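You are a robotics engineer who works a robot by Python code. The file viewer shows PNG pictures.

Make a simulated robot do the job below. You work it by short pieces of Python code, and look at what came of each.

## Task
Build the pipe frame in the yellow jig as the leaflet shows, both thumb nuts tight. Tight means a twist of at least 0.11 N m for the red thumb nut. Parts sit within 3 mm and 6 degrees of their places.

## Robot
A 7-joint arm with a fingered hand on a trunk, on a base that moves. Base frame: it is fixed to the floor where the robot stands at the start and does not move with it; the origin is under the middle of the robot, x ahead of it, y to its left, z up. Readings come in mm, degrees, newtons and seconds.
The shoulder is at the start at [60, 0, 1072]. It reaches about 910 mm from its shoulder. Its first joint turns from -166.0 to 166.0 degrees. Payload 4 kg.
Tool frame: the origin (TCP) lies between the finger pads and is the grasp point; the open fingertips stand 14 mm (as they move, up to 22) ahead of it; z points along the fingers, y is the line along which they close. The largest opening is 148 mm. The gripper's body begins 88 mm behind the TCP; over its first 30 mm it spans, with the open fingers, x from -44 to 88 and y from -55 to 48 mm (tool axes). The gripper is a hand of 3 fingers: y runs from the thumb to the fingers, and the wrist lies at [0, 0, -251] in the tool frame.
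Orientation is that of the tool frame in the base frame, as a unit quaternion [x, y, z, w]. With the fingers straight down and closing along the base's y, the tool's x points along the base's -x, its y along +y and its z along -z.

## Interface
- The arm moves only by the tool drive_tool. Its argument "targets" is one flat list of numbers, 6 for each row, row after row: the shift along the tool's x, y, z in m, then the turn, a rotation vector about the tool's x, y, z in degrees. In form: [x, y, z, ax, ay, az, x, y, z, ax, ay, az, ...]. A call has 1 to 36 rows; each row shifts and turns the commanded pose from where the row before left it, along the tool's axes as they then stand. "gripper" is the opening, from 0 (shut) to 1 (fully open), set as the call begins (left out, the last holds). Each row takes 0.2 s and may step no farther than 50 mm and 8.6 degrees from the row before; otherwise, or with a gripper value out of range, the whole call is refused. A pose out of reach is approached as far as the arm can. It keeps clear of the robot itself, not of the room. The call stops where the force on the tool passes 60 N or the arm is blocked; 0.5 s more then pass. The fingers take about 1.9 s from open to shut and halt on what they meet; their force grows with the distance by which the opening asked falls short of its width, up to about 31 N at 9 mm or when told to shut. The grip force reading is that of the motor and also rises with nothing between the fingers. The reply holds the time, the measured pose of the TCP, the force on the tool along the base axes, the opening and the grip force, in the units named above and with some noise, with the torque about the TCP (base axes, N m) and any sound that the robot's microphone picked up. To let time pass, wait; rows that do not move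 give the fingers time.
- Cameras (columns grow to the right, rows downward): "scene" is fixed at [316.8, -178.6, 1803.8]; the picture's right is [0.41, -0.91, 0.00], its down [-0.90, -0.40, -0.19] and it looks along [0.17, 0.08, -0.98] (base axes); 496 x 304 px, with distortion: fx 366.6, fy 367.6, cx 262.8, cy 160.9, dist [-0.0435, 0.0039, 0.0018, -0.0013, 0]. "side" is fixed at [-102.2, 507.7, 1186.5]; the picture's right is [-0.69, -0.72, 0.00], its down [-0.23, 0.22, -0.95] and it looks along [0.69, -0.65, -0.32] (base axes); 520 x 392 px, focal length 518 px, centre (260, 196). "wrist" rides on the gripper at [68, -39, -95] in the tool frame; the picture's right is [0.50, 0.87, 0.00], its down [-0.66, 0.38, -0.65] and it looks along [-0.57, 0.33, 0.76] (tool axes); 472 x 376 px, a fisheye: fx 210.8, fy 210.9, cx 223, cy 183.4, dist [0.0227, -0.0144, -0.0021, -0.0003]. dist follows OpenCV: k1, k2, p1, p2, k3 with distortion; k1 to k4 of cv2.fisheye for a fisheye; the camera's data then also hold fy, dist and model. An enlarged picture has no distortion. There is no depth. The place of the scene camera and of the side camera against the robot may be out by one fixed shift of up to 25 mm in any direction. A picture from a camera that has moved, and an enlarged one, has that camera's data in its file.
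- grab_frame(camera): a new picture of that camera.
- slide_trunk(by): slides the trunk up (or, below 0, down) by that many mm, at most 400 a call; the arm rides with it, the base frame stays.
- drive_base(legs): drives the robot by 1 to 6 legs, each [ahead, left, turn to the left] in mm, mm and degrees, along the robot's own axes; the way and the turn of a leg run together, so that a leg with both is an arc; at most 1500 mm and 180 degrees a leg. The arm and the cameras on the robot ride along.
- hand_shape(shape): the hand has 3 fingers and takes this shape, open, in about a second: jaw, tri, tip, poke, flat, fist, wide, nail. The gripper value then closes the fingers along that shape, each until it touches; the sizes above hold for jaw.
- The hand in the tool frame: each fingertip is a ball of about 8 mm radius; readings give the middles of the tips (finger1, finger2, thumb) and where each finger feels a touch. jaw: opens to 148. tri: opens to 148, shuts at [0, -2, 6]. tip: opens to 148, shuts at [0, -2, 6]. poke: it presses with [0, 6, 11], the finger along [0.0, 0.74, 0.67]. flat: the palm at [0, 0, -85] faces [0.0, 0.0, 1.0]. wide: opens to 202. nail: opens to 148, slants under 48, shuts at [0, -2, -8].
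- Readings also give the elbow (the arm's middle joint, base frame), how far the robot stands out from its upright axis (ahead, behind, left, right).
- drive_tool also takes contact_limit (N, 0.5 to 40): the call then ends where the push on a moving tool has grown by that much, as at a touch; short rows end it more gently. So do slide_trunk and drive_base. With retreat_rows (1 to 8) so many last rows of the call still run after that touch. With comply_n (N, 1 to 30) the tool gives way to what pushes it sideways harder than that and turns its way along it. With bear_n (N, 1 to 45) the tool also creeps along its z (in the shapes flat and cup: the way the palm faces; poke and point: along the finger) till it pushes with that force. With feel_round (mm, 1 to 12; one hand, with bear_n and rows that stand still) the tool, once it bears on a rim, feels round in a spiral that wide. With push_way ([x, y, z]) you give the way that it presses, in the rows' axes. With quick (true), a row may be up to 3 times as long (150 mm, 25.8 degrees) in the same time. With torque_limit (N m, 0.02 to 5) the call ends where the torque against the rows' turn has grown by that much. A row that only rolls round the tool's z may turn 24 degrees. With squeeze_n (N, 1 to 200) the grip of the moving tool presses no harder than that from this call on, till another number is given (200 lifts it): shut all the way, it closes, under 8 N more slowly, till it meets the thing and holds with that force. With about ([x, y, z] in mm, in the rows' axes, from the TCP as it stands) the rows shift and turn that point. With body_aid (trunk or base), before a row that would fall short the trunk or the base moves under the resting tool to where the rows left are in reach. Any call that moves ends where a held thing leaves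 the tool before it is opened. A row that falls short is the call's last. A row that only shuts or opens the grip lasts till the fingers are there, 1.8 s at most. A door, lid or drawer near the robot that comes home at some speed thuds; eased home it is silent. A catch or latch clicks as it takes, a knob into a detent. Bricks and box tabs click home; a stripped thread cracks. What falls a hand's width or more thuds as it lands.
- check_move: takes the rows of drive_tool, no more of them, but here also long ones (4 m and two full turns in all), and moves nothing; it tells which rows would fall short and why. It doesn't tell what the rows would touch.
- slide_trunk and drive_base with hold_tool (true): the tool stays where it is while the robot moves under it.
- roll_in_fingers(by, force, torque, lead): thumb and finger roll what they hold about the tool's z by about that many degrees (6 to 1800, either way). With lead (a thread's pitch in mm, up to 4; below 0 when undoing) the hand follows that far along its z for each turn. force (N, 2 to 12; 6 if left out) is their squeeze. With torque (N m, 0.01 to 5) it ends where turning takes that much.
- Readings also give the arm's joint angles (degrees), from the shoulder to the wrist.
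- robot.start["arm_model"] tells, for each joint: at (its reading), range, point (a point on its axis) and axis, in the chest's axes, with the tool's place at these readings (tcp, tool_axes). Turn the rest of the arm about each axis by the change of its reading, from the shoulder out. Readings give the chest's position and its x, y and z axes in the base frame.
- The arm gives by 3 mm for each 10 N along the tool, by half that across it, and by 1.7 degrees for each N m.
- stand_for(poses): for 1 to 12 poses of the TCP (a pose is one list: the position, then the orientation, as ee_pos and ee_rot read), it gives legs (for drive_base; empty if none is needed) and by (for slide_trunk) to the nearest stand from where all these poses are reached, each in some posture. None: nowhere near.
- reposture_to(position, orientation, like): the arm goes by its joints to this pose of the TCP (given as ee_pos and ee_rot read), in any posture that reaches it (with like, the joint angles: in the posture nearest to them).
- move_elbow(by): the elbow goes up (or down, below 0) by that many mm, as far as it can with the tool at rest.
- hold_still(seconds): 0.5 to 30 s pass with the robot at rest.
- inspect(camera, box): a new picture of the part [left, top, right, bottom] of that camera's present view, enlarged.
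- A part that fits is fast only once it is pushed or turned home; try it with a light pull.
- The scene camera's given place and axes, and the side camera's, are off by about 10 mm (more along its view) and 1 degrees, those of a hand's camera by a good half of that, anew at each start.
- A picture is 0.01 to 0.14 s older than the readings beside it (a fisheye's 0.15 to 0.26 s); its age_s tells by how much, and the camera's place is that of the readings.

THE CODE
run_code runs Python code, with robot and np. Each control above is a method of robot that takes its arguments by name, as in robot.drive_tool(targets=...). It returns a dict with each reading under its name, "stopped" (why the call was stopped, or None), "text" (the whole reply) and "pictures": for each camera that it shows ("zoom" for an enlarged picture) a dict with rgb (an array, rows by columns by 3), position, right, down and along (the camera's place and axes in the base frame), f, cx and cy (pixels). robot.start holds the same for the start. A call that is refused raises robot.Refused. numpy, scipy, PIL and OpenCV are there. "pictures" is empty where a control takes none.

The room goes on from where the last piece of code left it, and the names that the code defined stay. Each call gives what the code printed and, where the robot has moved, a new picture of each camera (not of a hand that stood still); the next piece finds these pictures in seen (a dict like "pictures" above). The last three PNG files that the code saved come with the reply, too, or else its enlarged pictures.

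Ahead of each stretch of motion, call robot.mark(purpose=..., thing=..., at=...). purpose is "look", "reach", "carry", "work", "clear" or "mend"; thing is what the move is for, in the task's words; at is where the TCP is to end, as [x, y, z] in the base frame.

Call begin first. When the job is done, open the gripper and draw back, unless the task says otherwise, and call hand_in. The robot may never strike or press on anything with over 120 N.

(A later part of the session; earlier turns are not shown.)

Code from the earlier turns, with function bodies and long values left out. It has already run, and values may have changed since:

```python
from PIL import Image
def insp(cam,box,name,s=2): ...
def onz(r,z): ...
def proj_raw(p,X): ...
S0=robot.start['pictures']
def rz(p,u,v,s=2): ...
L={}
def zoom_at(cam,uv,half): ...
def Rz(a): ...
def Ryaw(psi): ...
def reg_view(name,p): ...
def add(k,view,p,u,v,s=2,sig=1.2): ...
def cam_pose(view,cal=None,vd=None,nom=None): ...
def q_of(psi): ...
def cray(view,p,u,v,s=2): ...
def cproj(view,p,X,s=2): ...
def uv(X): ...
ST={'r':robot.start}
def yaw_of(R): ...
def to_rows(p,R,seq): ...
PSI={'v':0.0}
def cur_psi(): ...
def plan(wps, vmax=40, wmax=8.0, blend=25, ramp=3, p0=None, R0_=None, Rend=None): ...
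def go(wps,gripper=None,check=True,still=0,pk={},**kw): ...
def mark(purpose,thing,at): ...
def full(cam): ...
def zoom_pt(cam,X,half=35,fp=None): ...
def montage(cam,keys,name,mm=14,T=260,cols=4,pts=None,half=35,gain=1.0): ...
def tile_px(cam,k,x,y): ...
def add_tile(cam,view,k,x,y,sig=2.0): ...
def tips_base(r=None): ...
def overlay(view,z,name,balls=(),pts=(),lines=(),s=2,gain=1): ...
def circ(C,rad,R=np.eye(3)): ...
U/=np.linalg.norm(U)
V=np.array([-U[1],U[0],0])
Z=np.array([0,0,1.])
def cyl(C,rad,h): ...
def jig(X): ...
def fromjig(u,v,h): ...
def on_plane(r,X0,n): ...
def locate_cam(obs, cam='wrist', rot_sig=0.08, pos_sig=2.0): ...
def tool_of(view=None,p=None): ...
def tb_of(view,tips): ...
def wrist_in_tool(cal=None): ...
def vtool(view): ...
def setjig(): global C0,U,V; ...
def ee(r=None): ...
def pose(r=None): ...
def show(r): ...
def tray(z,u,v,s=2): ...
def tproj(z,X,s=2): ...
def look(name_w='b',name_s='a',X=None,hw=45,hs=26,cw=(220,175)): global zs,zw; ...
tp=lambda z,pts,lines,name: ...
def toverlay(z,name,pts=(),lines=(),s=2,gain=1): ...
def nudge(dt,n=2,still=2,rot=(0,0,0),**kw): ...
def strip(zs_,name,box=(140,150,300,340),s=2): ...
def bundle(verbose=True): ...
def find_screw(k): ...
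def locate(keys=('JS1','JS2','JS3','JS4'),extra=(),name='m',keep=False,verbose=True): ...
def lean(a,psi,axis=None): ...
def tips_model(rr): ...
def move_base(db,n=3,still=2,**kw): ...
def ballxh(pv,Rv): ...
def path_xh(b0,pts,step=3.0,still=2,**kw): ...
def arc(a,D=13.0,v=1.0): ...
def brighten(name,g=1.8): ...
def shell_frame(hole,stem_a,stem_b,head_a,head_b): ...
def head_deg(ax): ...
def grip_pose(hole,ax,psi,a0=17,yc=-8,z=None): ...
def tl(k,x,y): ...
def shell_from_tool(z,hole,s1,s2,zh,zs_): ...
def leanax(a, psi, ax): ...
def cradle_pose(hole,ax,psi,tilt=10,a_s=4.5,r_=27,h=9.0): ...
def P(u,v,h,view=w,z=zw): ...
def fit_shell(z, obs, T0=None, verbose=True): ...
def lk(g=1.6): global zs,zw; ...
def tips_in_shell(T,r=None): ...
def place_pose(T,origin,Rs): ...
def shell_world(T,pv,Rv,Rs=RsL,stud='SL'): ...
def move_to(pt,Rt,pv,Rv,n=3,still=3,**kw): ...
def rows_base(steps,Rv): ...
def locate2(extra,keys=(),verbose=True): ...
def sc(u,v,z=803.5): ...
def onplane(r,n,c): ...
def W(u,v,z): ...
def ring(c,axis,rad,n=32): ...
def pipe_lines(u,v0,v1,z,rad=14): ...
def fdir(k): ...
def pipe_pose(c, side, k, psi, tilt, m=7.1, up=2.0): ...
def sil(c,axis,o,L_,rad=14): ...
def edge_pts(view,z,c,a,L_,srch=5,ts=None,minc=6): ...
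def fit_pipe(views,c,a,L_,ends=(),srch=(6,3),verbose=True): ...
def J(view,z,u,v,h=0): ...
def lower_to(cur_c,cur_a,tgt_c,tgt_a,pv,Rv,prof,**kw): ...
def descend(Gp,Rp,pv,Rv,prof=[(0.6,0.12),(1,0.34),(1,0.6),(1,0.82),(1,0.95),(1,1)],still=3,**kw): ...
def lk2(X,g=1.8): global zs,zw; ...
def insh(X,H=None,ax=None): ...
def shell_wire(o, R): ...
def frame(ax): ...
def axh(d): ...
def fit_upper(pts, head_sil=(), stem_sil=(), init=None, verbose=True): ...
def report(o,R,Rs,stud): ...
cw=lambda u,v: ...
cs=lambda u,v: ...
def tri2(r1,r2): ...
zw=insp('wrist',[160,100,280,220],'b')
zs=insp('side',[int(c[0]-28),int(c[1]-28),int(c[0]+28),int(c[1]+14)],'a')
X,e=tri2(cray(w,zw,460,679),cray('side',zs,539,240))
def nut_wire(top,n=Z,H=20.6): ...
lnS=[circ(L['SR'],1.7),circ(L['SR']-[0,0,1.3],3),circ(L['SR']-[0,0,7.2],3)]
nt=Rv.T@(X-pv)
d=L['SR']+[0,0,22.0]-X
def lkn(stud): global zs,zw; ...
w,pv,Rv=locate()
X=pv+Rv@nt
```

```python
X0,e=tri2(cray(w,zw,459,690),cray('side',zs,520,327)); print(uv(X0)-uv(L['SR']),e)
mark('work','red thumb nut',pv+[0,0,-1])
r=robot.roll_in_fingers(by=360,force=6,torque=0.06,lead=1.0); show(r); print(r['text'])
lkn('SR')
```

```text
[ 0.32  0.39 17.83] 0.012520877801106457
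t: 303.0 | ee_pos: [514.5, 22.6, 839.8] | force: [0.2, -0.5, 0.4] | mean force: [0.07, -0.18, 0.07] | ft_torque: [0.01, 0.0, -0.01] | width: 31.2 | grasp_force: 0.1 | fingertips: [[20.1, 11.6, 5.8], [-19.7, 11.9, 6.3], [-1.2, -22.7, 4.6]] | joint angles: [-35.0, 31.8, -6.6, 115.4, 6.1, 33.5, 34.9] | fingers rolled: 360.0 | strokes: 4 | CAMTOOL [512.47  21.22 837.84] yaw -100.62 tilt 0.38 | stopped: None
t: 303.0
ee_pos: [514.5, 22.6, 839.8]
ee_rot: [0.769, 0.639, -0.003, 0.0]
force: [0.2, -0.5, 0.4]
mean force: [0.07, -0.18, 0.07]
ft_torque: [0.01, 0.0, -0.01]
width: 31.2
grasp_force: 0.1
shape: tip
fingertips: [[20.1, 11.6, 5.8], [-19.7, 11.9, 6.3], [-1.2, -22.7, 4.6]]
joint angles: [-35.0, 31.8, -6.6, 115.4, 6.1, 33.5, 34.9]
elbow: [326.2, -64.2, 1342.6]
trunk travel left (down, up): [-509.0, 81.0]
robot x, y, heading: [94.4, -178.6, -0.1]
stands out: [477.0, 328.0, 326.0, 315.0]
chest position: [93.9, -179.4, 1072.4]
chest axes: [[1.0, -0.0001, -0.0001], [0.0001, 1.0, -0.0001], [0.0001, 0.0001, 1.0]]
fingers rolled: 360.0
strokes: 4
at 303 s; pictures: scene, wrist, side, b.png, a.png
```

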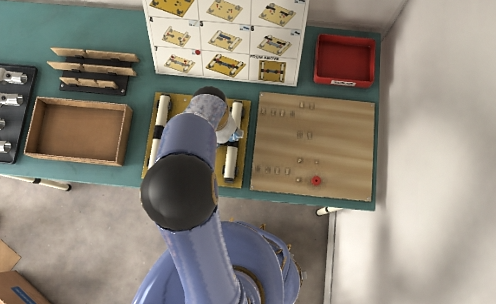

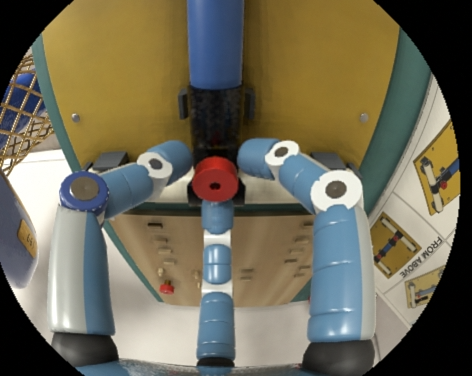

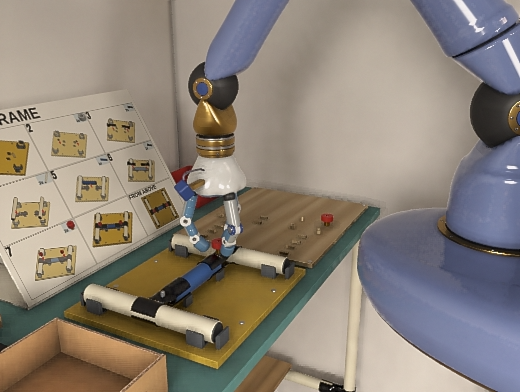

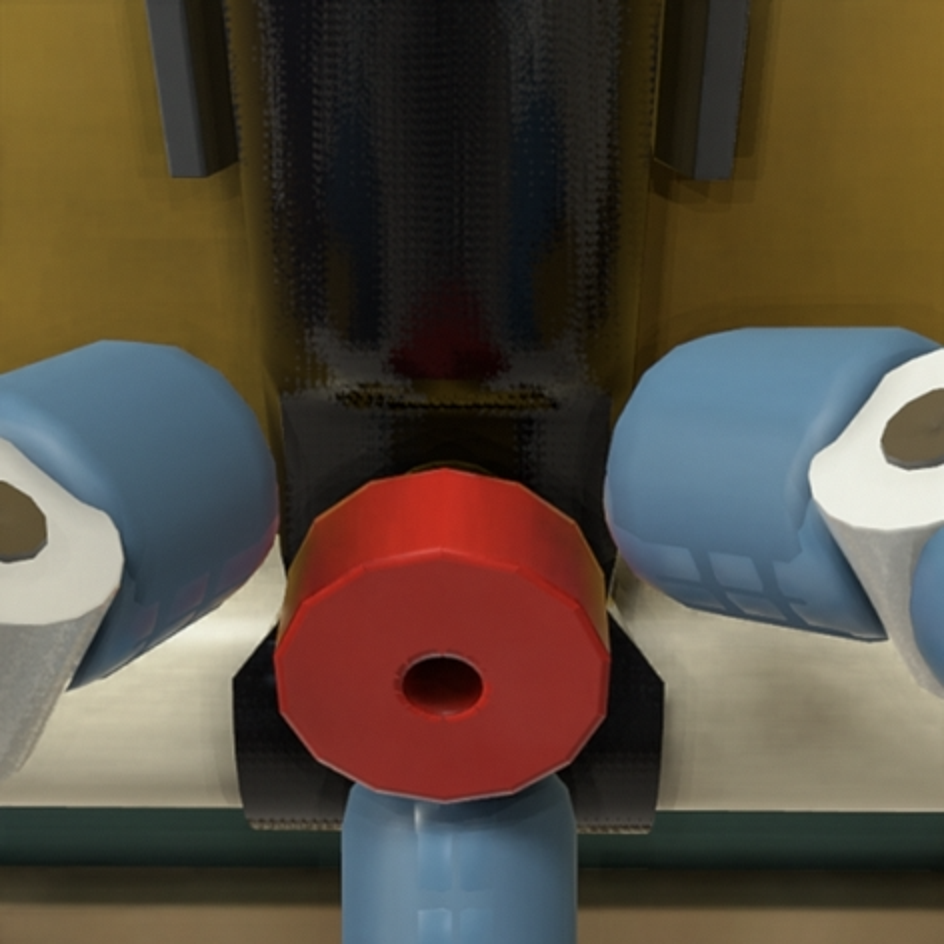

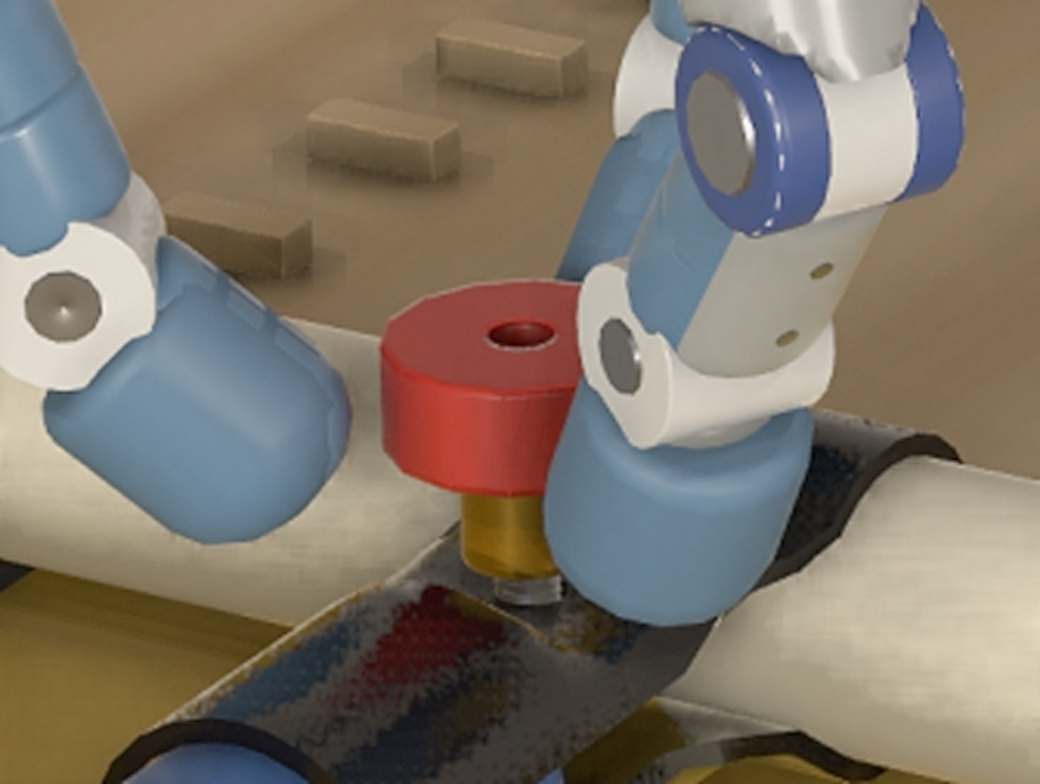

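```python
w,pv,Rv=locate()
X1,e=tri2(cray(w,zw,442,685),cray('side',zs,521,335)); print(uv(X1)-uv(L['SR']),e,'in tool',Rv.T@(X1-pv))
mark('work','red thumb nut',pv+[0,0,-3])
r=robot.roll_in_fingers(by=1800,force=7,torque=0.17,lead=0.9); show(r)
lkn('SR')
```

```text
w69 ['JS2', 'JS4'] d [ 0.44  0.11 -0.42 -0.01 -0.03 -0.04] cost 0.3 tool [512.95  21.35 837.42] yaw -100.64
[-0.18 -0.06 17.4 ] 0.08326510019183712 in tool [-0.24 -0.15 -2.16]
t: 364.7 | ee_pos: [514.4, 20.1, 835.7] | force: [-0.1, 0.4, 0.2] | mean force: [0.08, -0.14, 0.44] | ft_torque: [0.03, 0.0, 0.02] | width: 30.8 | grasp_force: 0.0 | fingertips: [[20.1, 11.6, 5.8], [-20.6, 11.4, 4.9], [0.4, -23.7, 6.0]] | joint angles: [-63.2, 40.0, -42.3, 115.4, 41.5, 41.3, 166.3] | fingers rolled: 1060.0 | strokes: 7 | CAMTOOL [512.7   23.37 833.61] yaw 98.17 tilt 0.58 | stopped: None
at 365 s; pictures: scene, wrist, side, b.png, a.png
```

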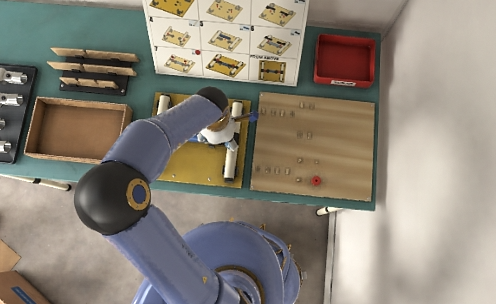

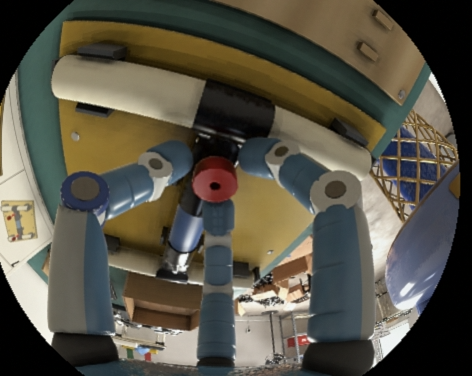

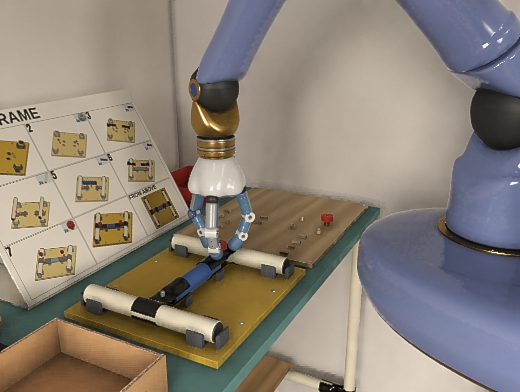

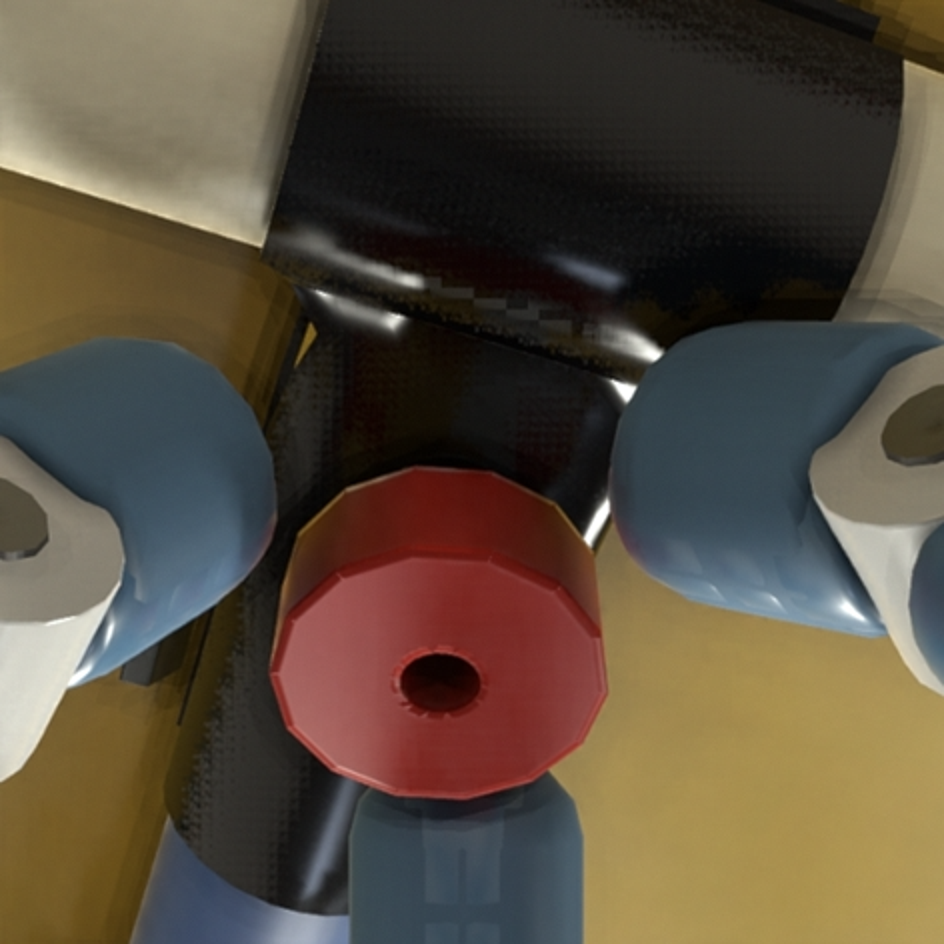

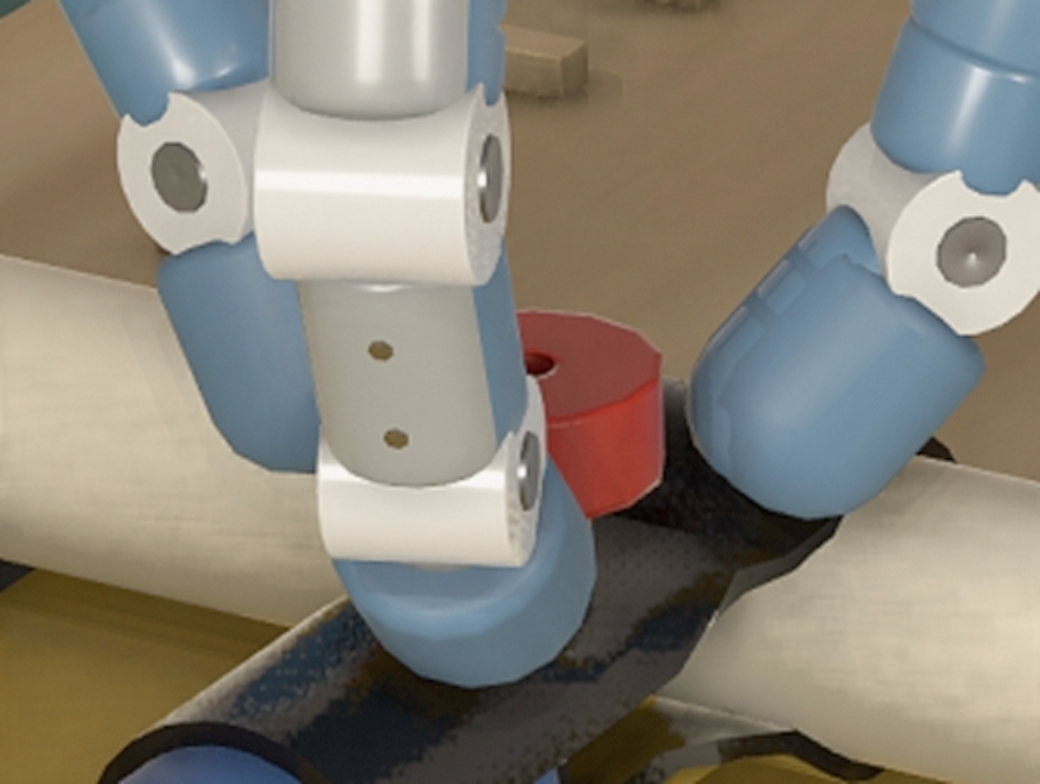

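```python
print(r['text']); print([k for k in r])
w,pv,Rv=locate()
X2,e=tri2(cray(w,zw,440,683),cray('side',zs,522,364)); print(uv(X2)-uv(L['SR']),e,'in tool',Rv.T@(X2-pv))
for t in r['fingertips']: print(uv(pv+Rv@np.array(t))-uv(L['SR']))
print(uv(onz(cray('side',zs,529,590),0)*0+tri2(cray('side',zs,529,590),(L['SR'],Z))[0])-uv(L['SR']))
```

```text
t: 364.7
ee_pos: [514.4, 20.1, 835.7]
ee_rot: [0.756, -0.654, -0.005, 0.003]
force: [-0.1, 0.4, 0.2]
mean force: [0.08, -0.14, 0.44]
ft_torque: [0.03, 0.0, 0.02]
width: 30.8
grasp_force: 0.0
shape: tip
fingertips: [[20.1, 11.6, 5.8], [-20.6, 11.4, 4.9], [0.4, -23.7, 6.0]]
joint angles: [-63.2, 40.0, -42.3, 115.4, 41.5, 41.3, 166.3]
elbow: [281.4, 16.8, 1312.2]
trunk travel left (down, up): [-509.0, 81.0]
robot x, y, heading: [94.4, -178.6, -0.1]
stands out: [491.0, 328.0, 326.0, 315.0]
chest position: [93.8, -179.4, 1072.4]
chest axes: [[1.0, -0.0001, 0.0], [0.0001, 1.0, -0.0002], [0.0, 0.0002, 1.0]]
fingers rolled: 1060.0
strokes: 7
['stopped', 'text', 't', 'ee_pos', 'ee_rot', 'force', 'mean force', 'ft_torque', 'width', 'grasp_force', 'shape', 'fingertips', 'joint angles', 'elbow', 'trunk travel left (down, up)', 'robot x, y, heading', 'stands out', 'chest position', 'chest axes', 'fingers rolled', 'strokes', 'pictures']
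w70 ['JS2', 'JS3'] d [-0.01 -2.25  0.72 -0.01 -0.07  0.05] cost 2.0 tool [512.58  21.03 834.32] yaw 98.25
[-0.08  0.14 14.5 ] 0.06639745007657229 in tool [-0.04 -0.39 -2.35]
[ 17.41 -15.5    6.4 ]
[-22.53  -7.65   7.43]
[ 4.69 22.87  5.92]
[-0.01  0.01 -7.33]
at 365 s; pictures: 1408_zoom.png, 1409_zoom.png, 1410_zoom.png
```

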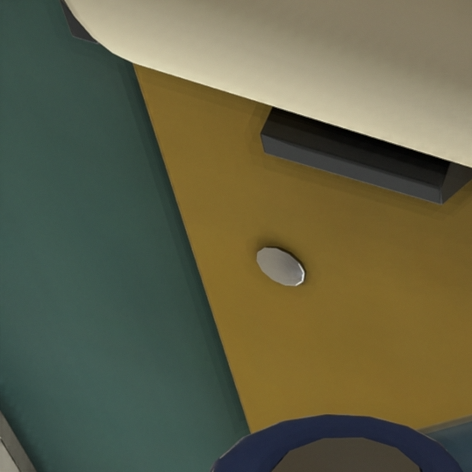

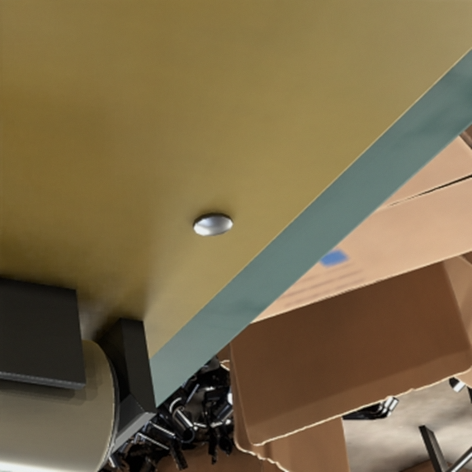

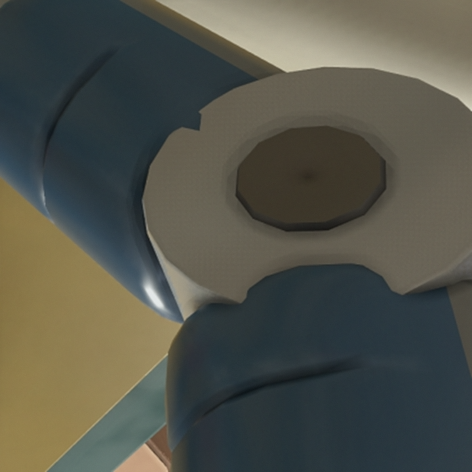

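```python
print(ST['r']['text'])
lkn('SR')
fw=robot.grab_frame(camera='wrist'); Image.fromarray(fw['pictures']['wrist']['rgb']).resize((944,752)).save('c.png')
```

```text
t: 364.7
ee_pos: [514.4, 20.1, 835.7]
ee_rot: [0.756, -0.654, -0.005, 0.003]
force: [-0.1, 0.4, 0.2]
mean force: [0.08, -0.14, 0.44]
ft_torque: [0.03, 0.0, 0.02]
width: 30.8
grasp_force: 0.0
shape: tip
fingertips: [[20.1, 11.6, 5.8], [-20.6, 11.4, 4.9], [0.4, -23.7, 6.0]]
joint angles: [-63.2, 40.0, -42.3, 115.4, 41.5, 41.3, 166.3]
elbow: [281.4, 16.8, 1312.2]
trunk travel left (down, up): [-509.0, 81.0]
robot x, y, heading: [94.4, -178.6, -0.1]
stands out: [491.0, 328.0, 326.0, 315.0]
chest position: [93.8, -179.4, 1072.4]
chest axes: [[1.0, -0.0001, 0.0], [0.0001, 1.0, -0.0002], [0.0, 0.0002, 1.0]]
fingers rolled: 1060.0
strokes: 7
at 365 s; pictures: b.png, a.png, c.png
```

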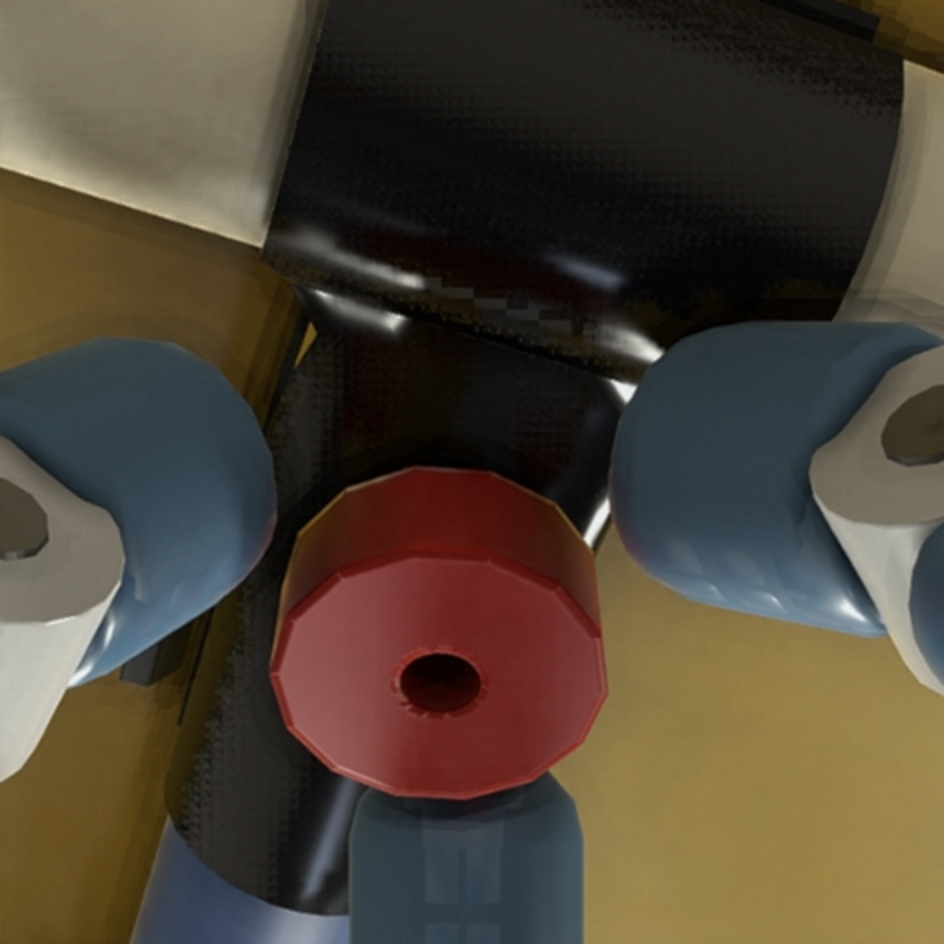

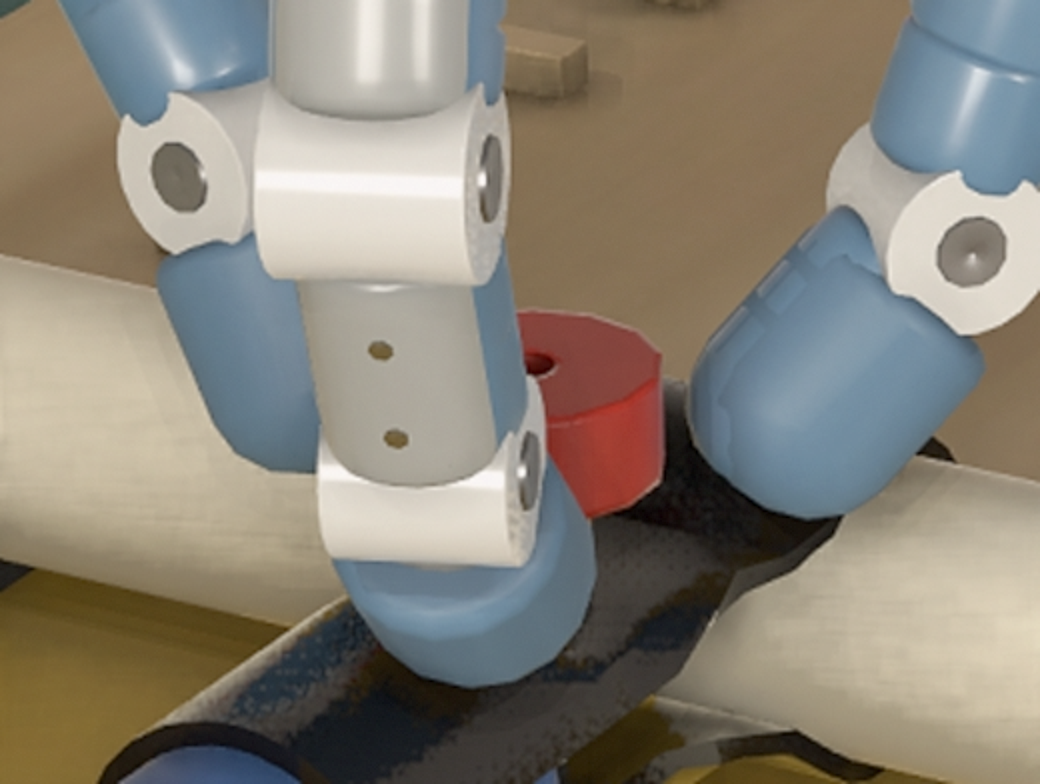

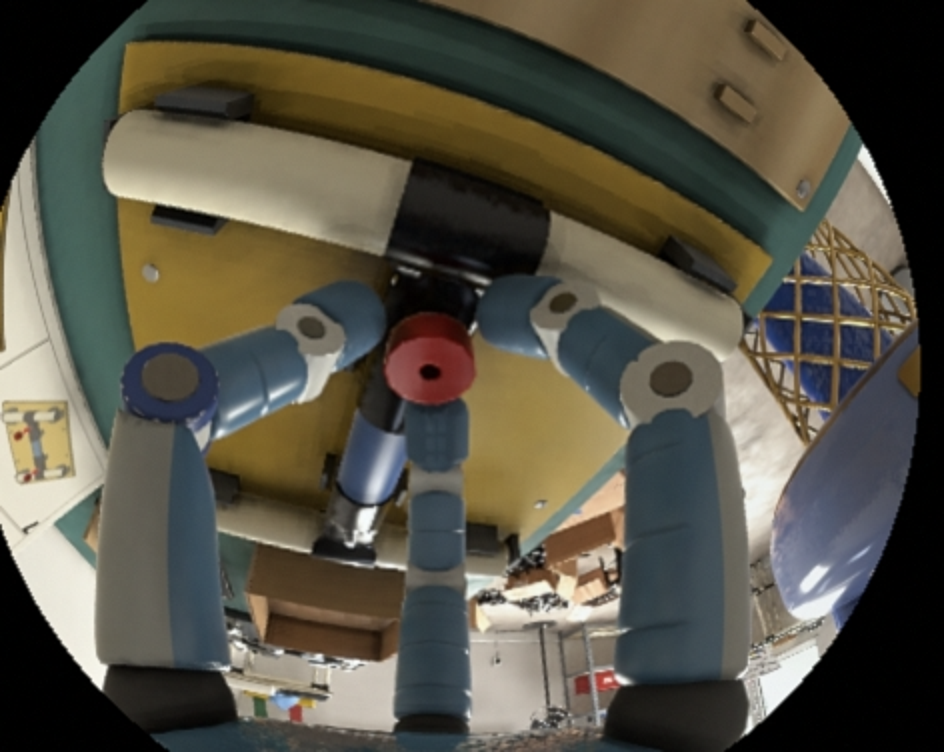

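```python
mark('work','red thumb nut (right)',[512.9,21.0,838.8])
rows=[0,0,-0.003,0,0,0, 0,0,-0.0015,0,0,0]+[0,0,0,0,0,-12]+[0,0,0,0,0,-23]*7+[0,0,0,0,0,-12]+[0]*12
print(robot.check_move(targets=[float(x) for x in rows])['text'])
r=show(robot.drive_tool(targets=[float(x) for x in rows]))
PSI['v']=yaw_of(pose()[1])
w,pv,Rv=locate()
lkn('SR')
```

```text
every row is in reach
fingertips at the last pose, as now bent (base frame): [[519.0, 44.0, 835.0], [530.0, 5.0, 836.0], [491.0, 16.0, 835.0]]
t: 367.6 | ee_pos: [514.8, 22.6, 840.1] | force: [0.6, -0.1, -0.3] | mean force: [0.01, 0.12, 0.16] | ft_torque: [-0.01, 0.01, 0.0] | width: 32.6 | grasp_force: 0.0 | fingertips: [[21.2, 11.5, 6.1], [-20.6, 11.4, 4.9], [-0.3, -24.4, 5.5]] | joint angles: [-28.9, 31.5, 0.3, 115.3, 0.2, 33.7, 15.7] | CAMTOOL [513.99  21.73 838.54] yaw -76.61 tilt 0.61 | stopped: None
w71 ['JS1', 'JS4'] d [-0.67 -0.43  0.97 -0.    0.08 -0.01] cost 0.9 tool [513.2   21.2  839.51] yaw -76.67
at 368 s; pictures: scene, wrist, side, b.png, a.png
```

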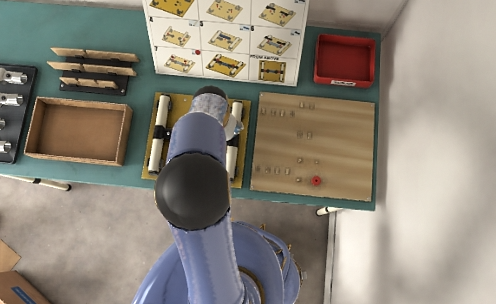

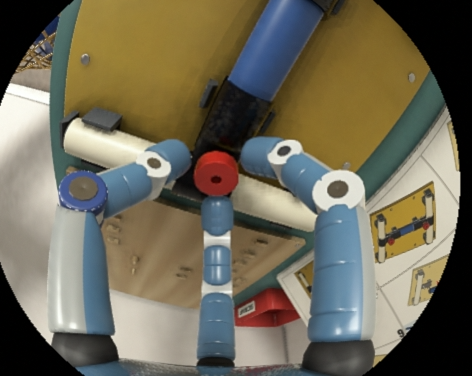

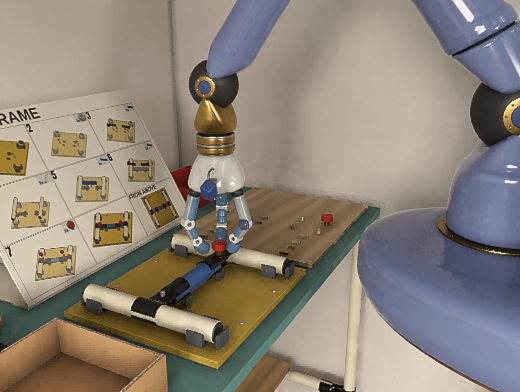

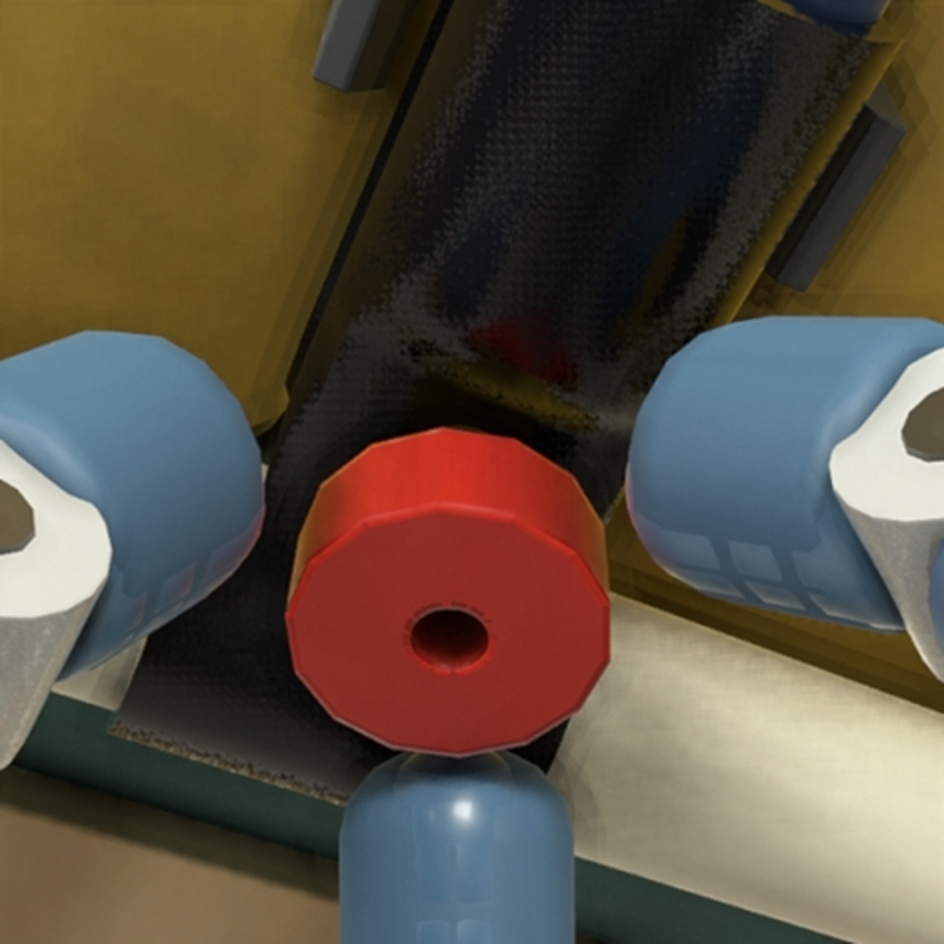

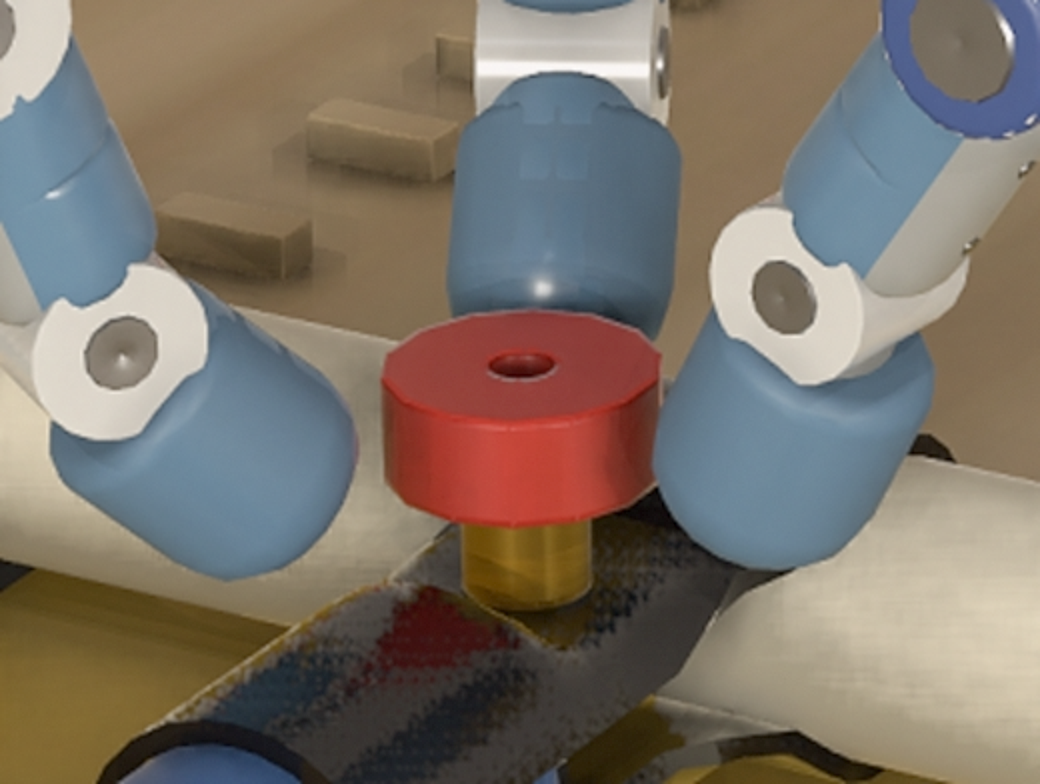

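```python
X,e=tri2(cray(w,zw,449/2*1,638/2*1) if False else cray(w,zw,449,638),cray('side',zs,521,364))
print(X,e, X-L['SR'], Rv.T@(X-pv))
print(zw['rgb'].shape,zs['rgb'].shape)
```

```text
[513.23  21.11 836.54] 0.1265558141566049 [ 0.34  0.11 14.37] [-0.09  0.05  2.97]
(472, 472, 3) (392, 520, 3)
at 368 s; pictures: none, as the robot has not moved
```

```python
mark('work','red thumb nut (right)',[512.9,21.0,838.5])
r=robot.roll_in_fingers(by=720,force=7,torque=0.17,lead=1.0)
show(r); print(r['text'])
PSI['v']=yaw_of(pose()[1])
w,pv,Rv=locate()
lkn('SR')
```

```text
t: 405.4 | ee_pos: [514.5, 22.4, 837.5] | force: [-0.8, -0.3, 0.4] | mean force: [0.1, -0.2, 0.27] | ft_torque: [-0.01, 0.04, -0.04] | width: 27.7 | grasp_force: 0.0 | fingertips: [[19.8, 10.6, 6.5], [-19.4, 12.7, 5.3], [-0.2, -23.1, 5.7]] | joint angles: [-62.7, 39.6, -41.8, 115.2, 40.9, 41.3, 163.3] | fingers rolled: 541.0 | strokes: 5 | stopped: the twist at the wrist rose to the torque asked for | CAMTOOL [512.75  22.38 836.99] yaw 101.55 tilt 0.70 | stopped: the twist at the wrist rose to the torque asked for
t: 405.4
ee_pos: [514.5, 22.4, 837.5]
ee_rot: [0.775, -0.632, -0.006, 0.002]
force: [-0.8, -0.3, 0.4]
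mean force: [0.1, -0.2, 0.27]
ft_torque: [-0.01, 0.04, -0.04]
width: 27.7
grasp_force: 0.0
shape: tip
fingertips: [[19.8, 10.6, 6.5], [-19.4, 12.7, 5.3], [-0.2, -23.1, 5.7]]
joint angles: [-62.7, 39.6, -41.8, 115.2, 40.9, 41.3, 163.3]
elbow: [283.2, 19.3, 1317.4]
trunk travel left (down, up): [-509.0, 81.0]
robot x, y, heading: [94.4, -178.6, -0.1]
stands out: [496.0, 328.0, 326.0, 315.0]
chest position: [94.2, -180.5, 1073.9]
chest axes: [[1.0, -0.0001, -0.0001], [0.0001, 1.0, -0.0002], [0.0001, 0.0002, 1.0]]
fingers rolled: 541.0
strokes: 5
stopped: the twist at the wrist rose to the torque asked for
w72 ['JS2', 'JS3'] d [ 0.55 -0.73 -0.05 -0.07 -0.    0.04] cost 0.6 tool [513.36  21.57 836.85] yaw 101.58
at 405 s; pictures: scene, wrist, side, b.png, a.png
```

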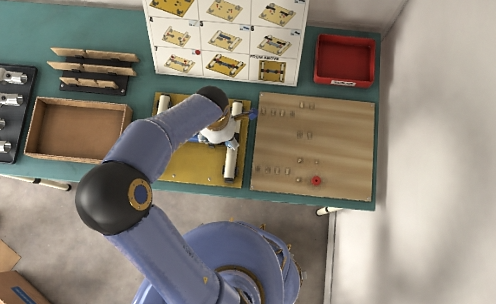

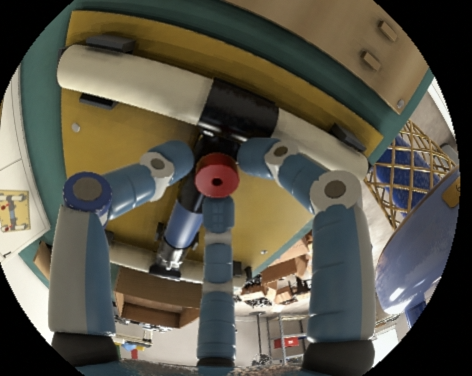

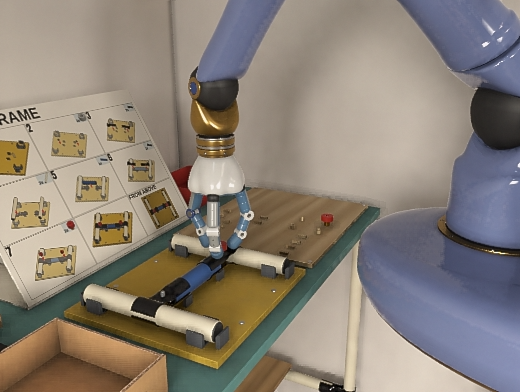

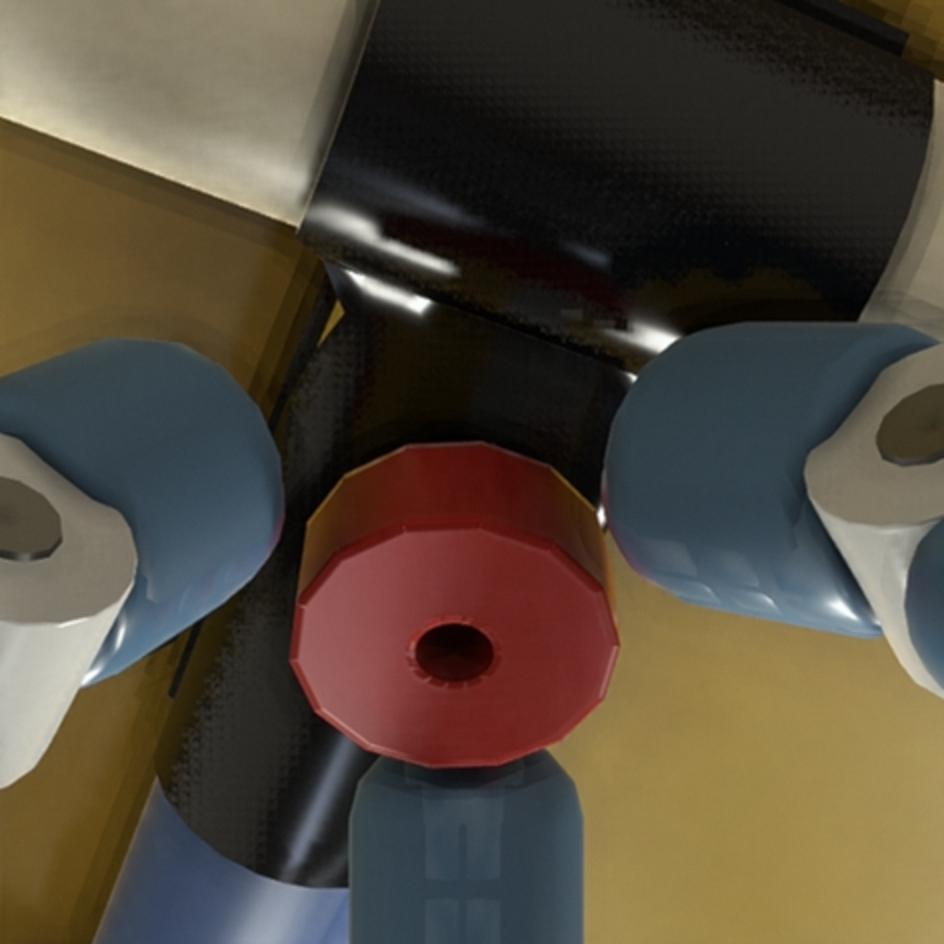

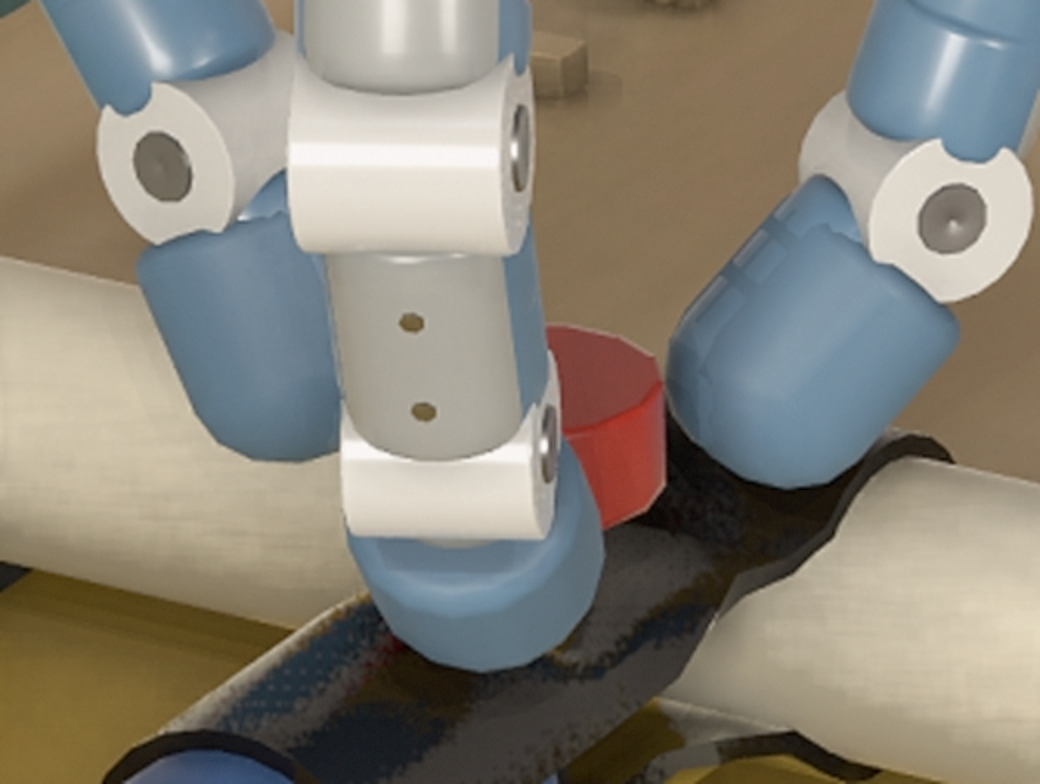

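```python
print(fw.keys())
mark('work','red thumb nut (right)',[512.9,21.0,837.8])
rows=[0,0,-0.001,0,0,-4]+[0,0,0,0,0,-14]+[0,0,0,0,0,-21.5]*6+[0,0,0,0,0,-10.5]+[0]*12
print(robot.check_move(targets=[float(x) for x in rows])['text'])
r=show(robot.drive_tool(targets=[float(x) for x in rows],gripper=33/148))
PSI['v']=yaw_of(pose()[1])
w,pv,Rv=locate()
lkn('SR')
```

```text
dict_keys(['stopped', 'text', 'taken', 'pictures'])
every row is in reach
fingertips at the last pose, as now bent (base frame): [[529.0, 40.0, 834.0], [522.0, 1.0, 834.0], [491.0, 26.0, 834.0]]
t: 407.9 | ee_pos: [513.0, 23.1, 838.4] | force: [0.0, 0.4, -0.3] | mean force: [0.0, -0.21, -0.06] | ft_torque: [0.01, 0.0, 0.0] | width: 31.1 | grasp_force: 0.0 | fingertips: [[21.3, 12.4, 6.1], [-20.8, 11.4, 6.2], [0.5, -25.5, 6.3]] | joint angles: [-32.0, 31.6, -3.6, 115.4, 4.5, 33.4, 35.8] | CAMTOOL [514.    21.96 837.58] yaw -100.63 tilt 0.61 | stopped: None
w73 ['JS2', 'JS4'] d [-0.43 -0.1   0.59  0.01  0.06 -0.04] cost 0.4 tool [513.46  21.82 838.18] yaw -100.70
at 408 s; pictures: scene, wrist, side, b.png, a.png
```

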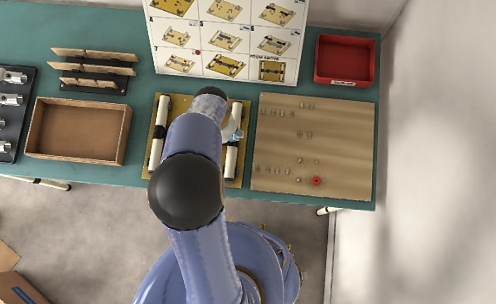

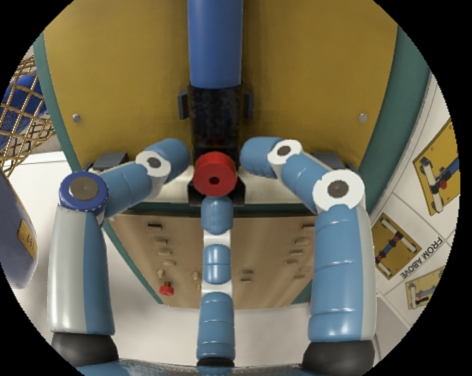

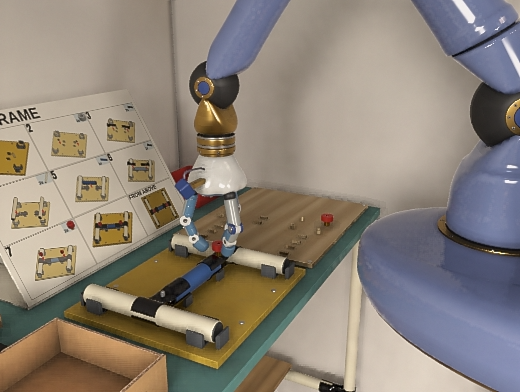

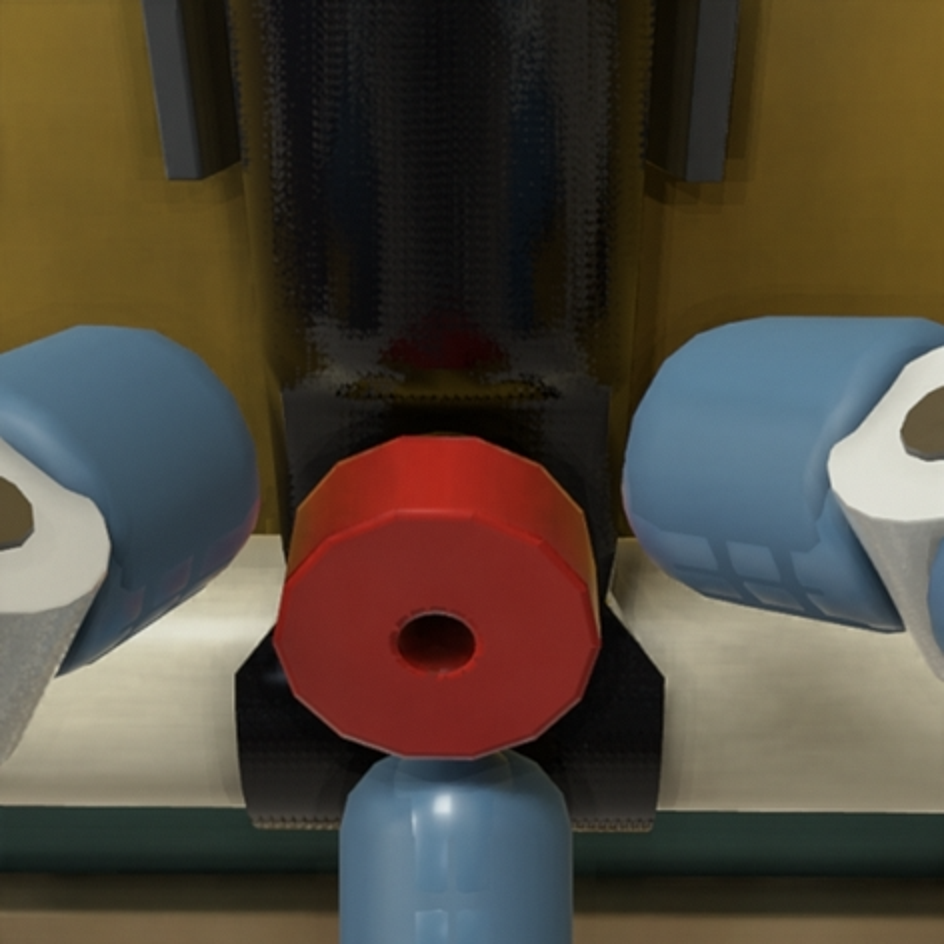

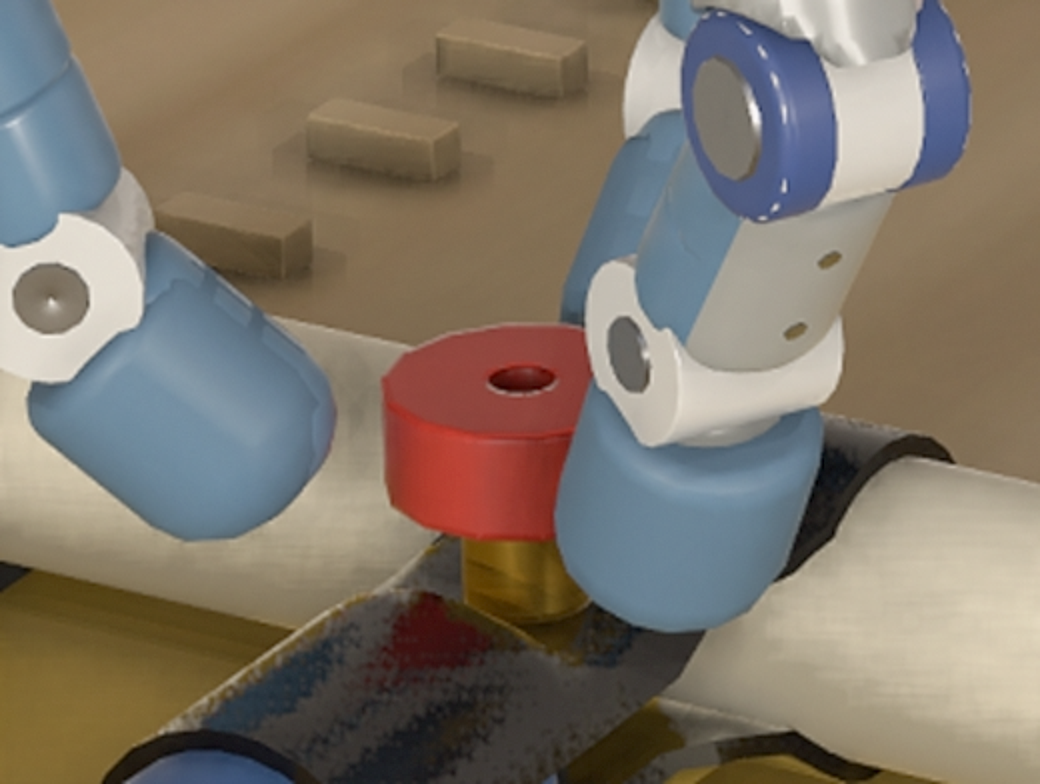

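```python
X,e=tri2(cray(w,zw,437,644),cray('side',zs,521,378))
print(X,e, X-L['SR'], Rv.T@(X-pv))
zw_before=zw; zs_before=zs
r=show(robot.drive_tool(targets=[0.0]*6*3,gripper=0.0,squeeze_n=12))
```

```text
[512.84  21.24 835.46] 0.07165901275938505 [-0.05  0.24 13.29] [-0.69 -0.48  2.72]
t: 409.3 | ee_pos: [513.0, 23.0, 837.9] | force: [0.0, -0.8, 0.9] | mean force: [0.17, -0.31, 0.13] | ft_torque: [0.0, 0.01, -0.01] | width: 19.1 | grasp_force: 8.4 | fingertips: [[14.2, 8.9, 4.8], [-14.7, 9.3, 5.6], [0.0, -17.6, 6.0]] | touch: [[9.6, 6.6, 5.9], [-10.5, 6.3, 6.0], [-0.3, -12.8, 6.5]] | joint angles: [-32.1, 31.7, -3.6, 115.4, 4.5, 33.3, 35.9] | CAMTOOL [514.02  21.86 837.11] yaw -100.74 tilt 0.62 | stopped: None
at 409 s; pictures: scene, wrist, side
```

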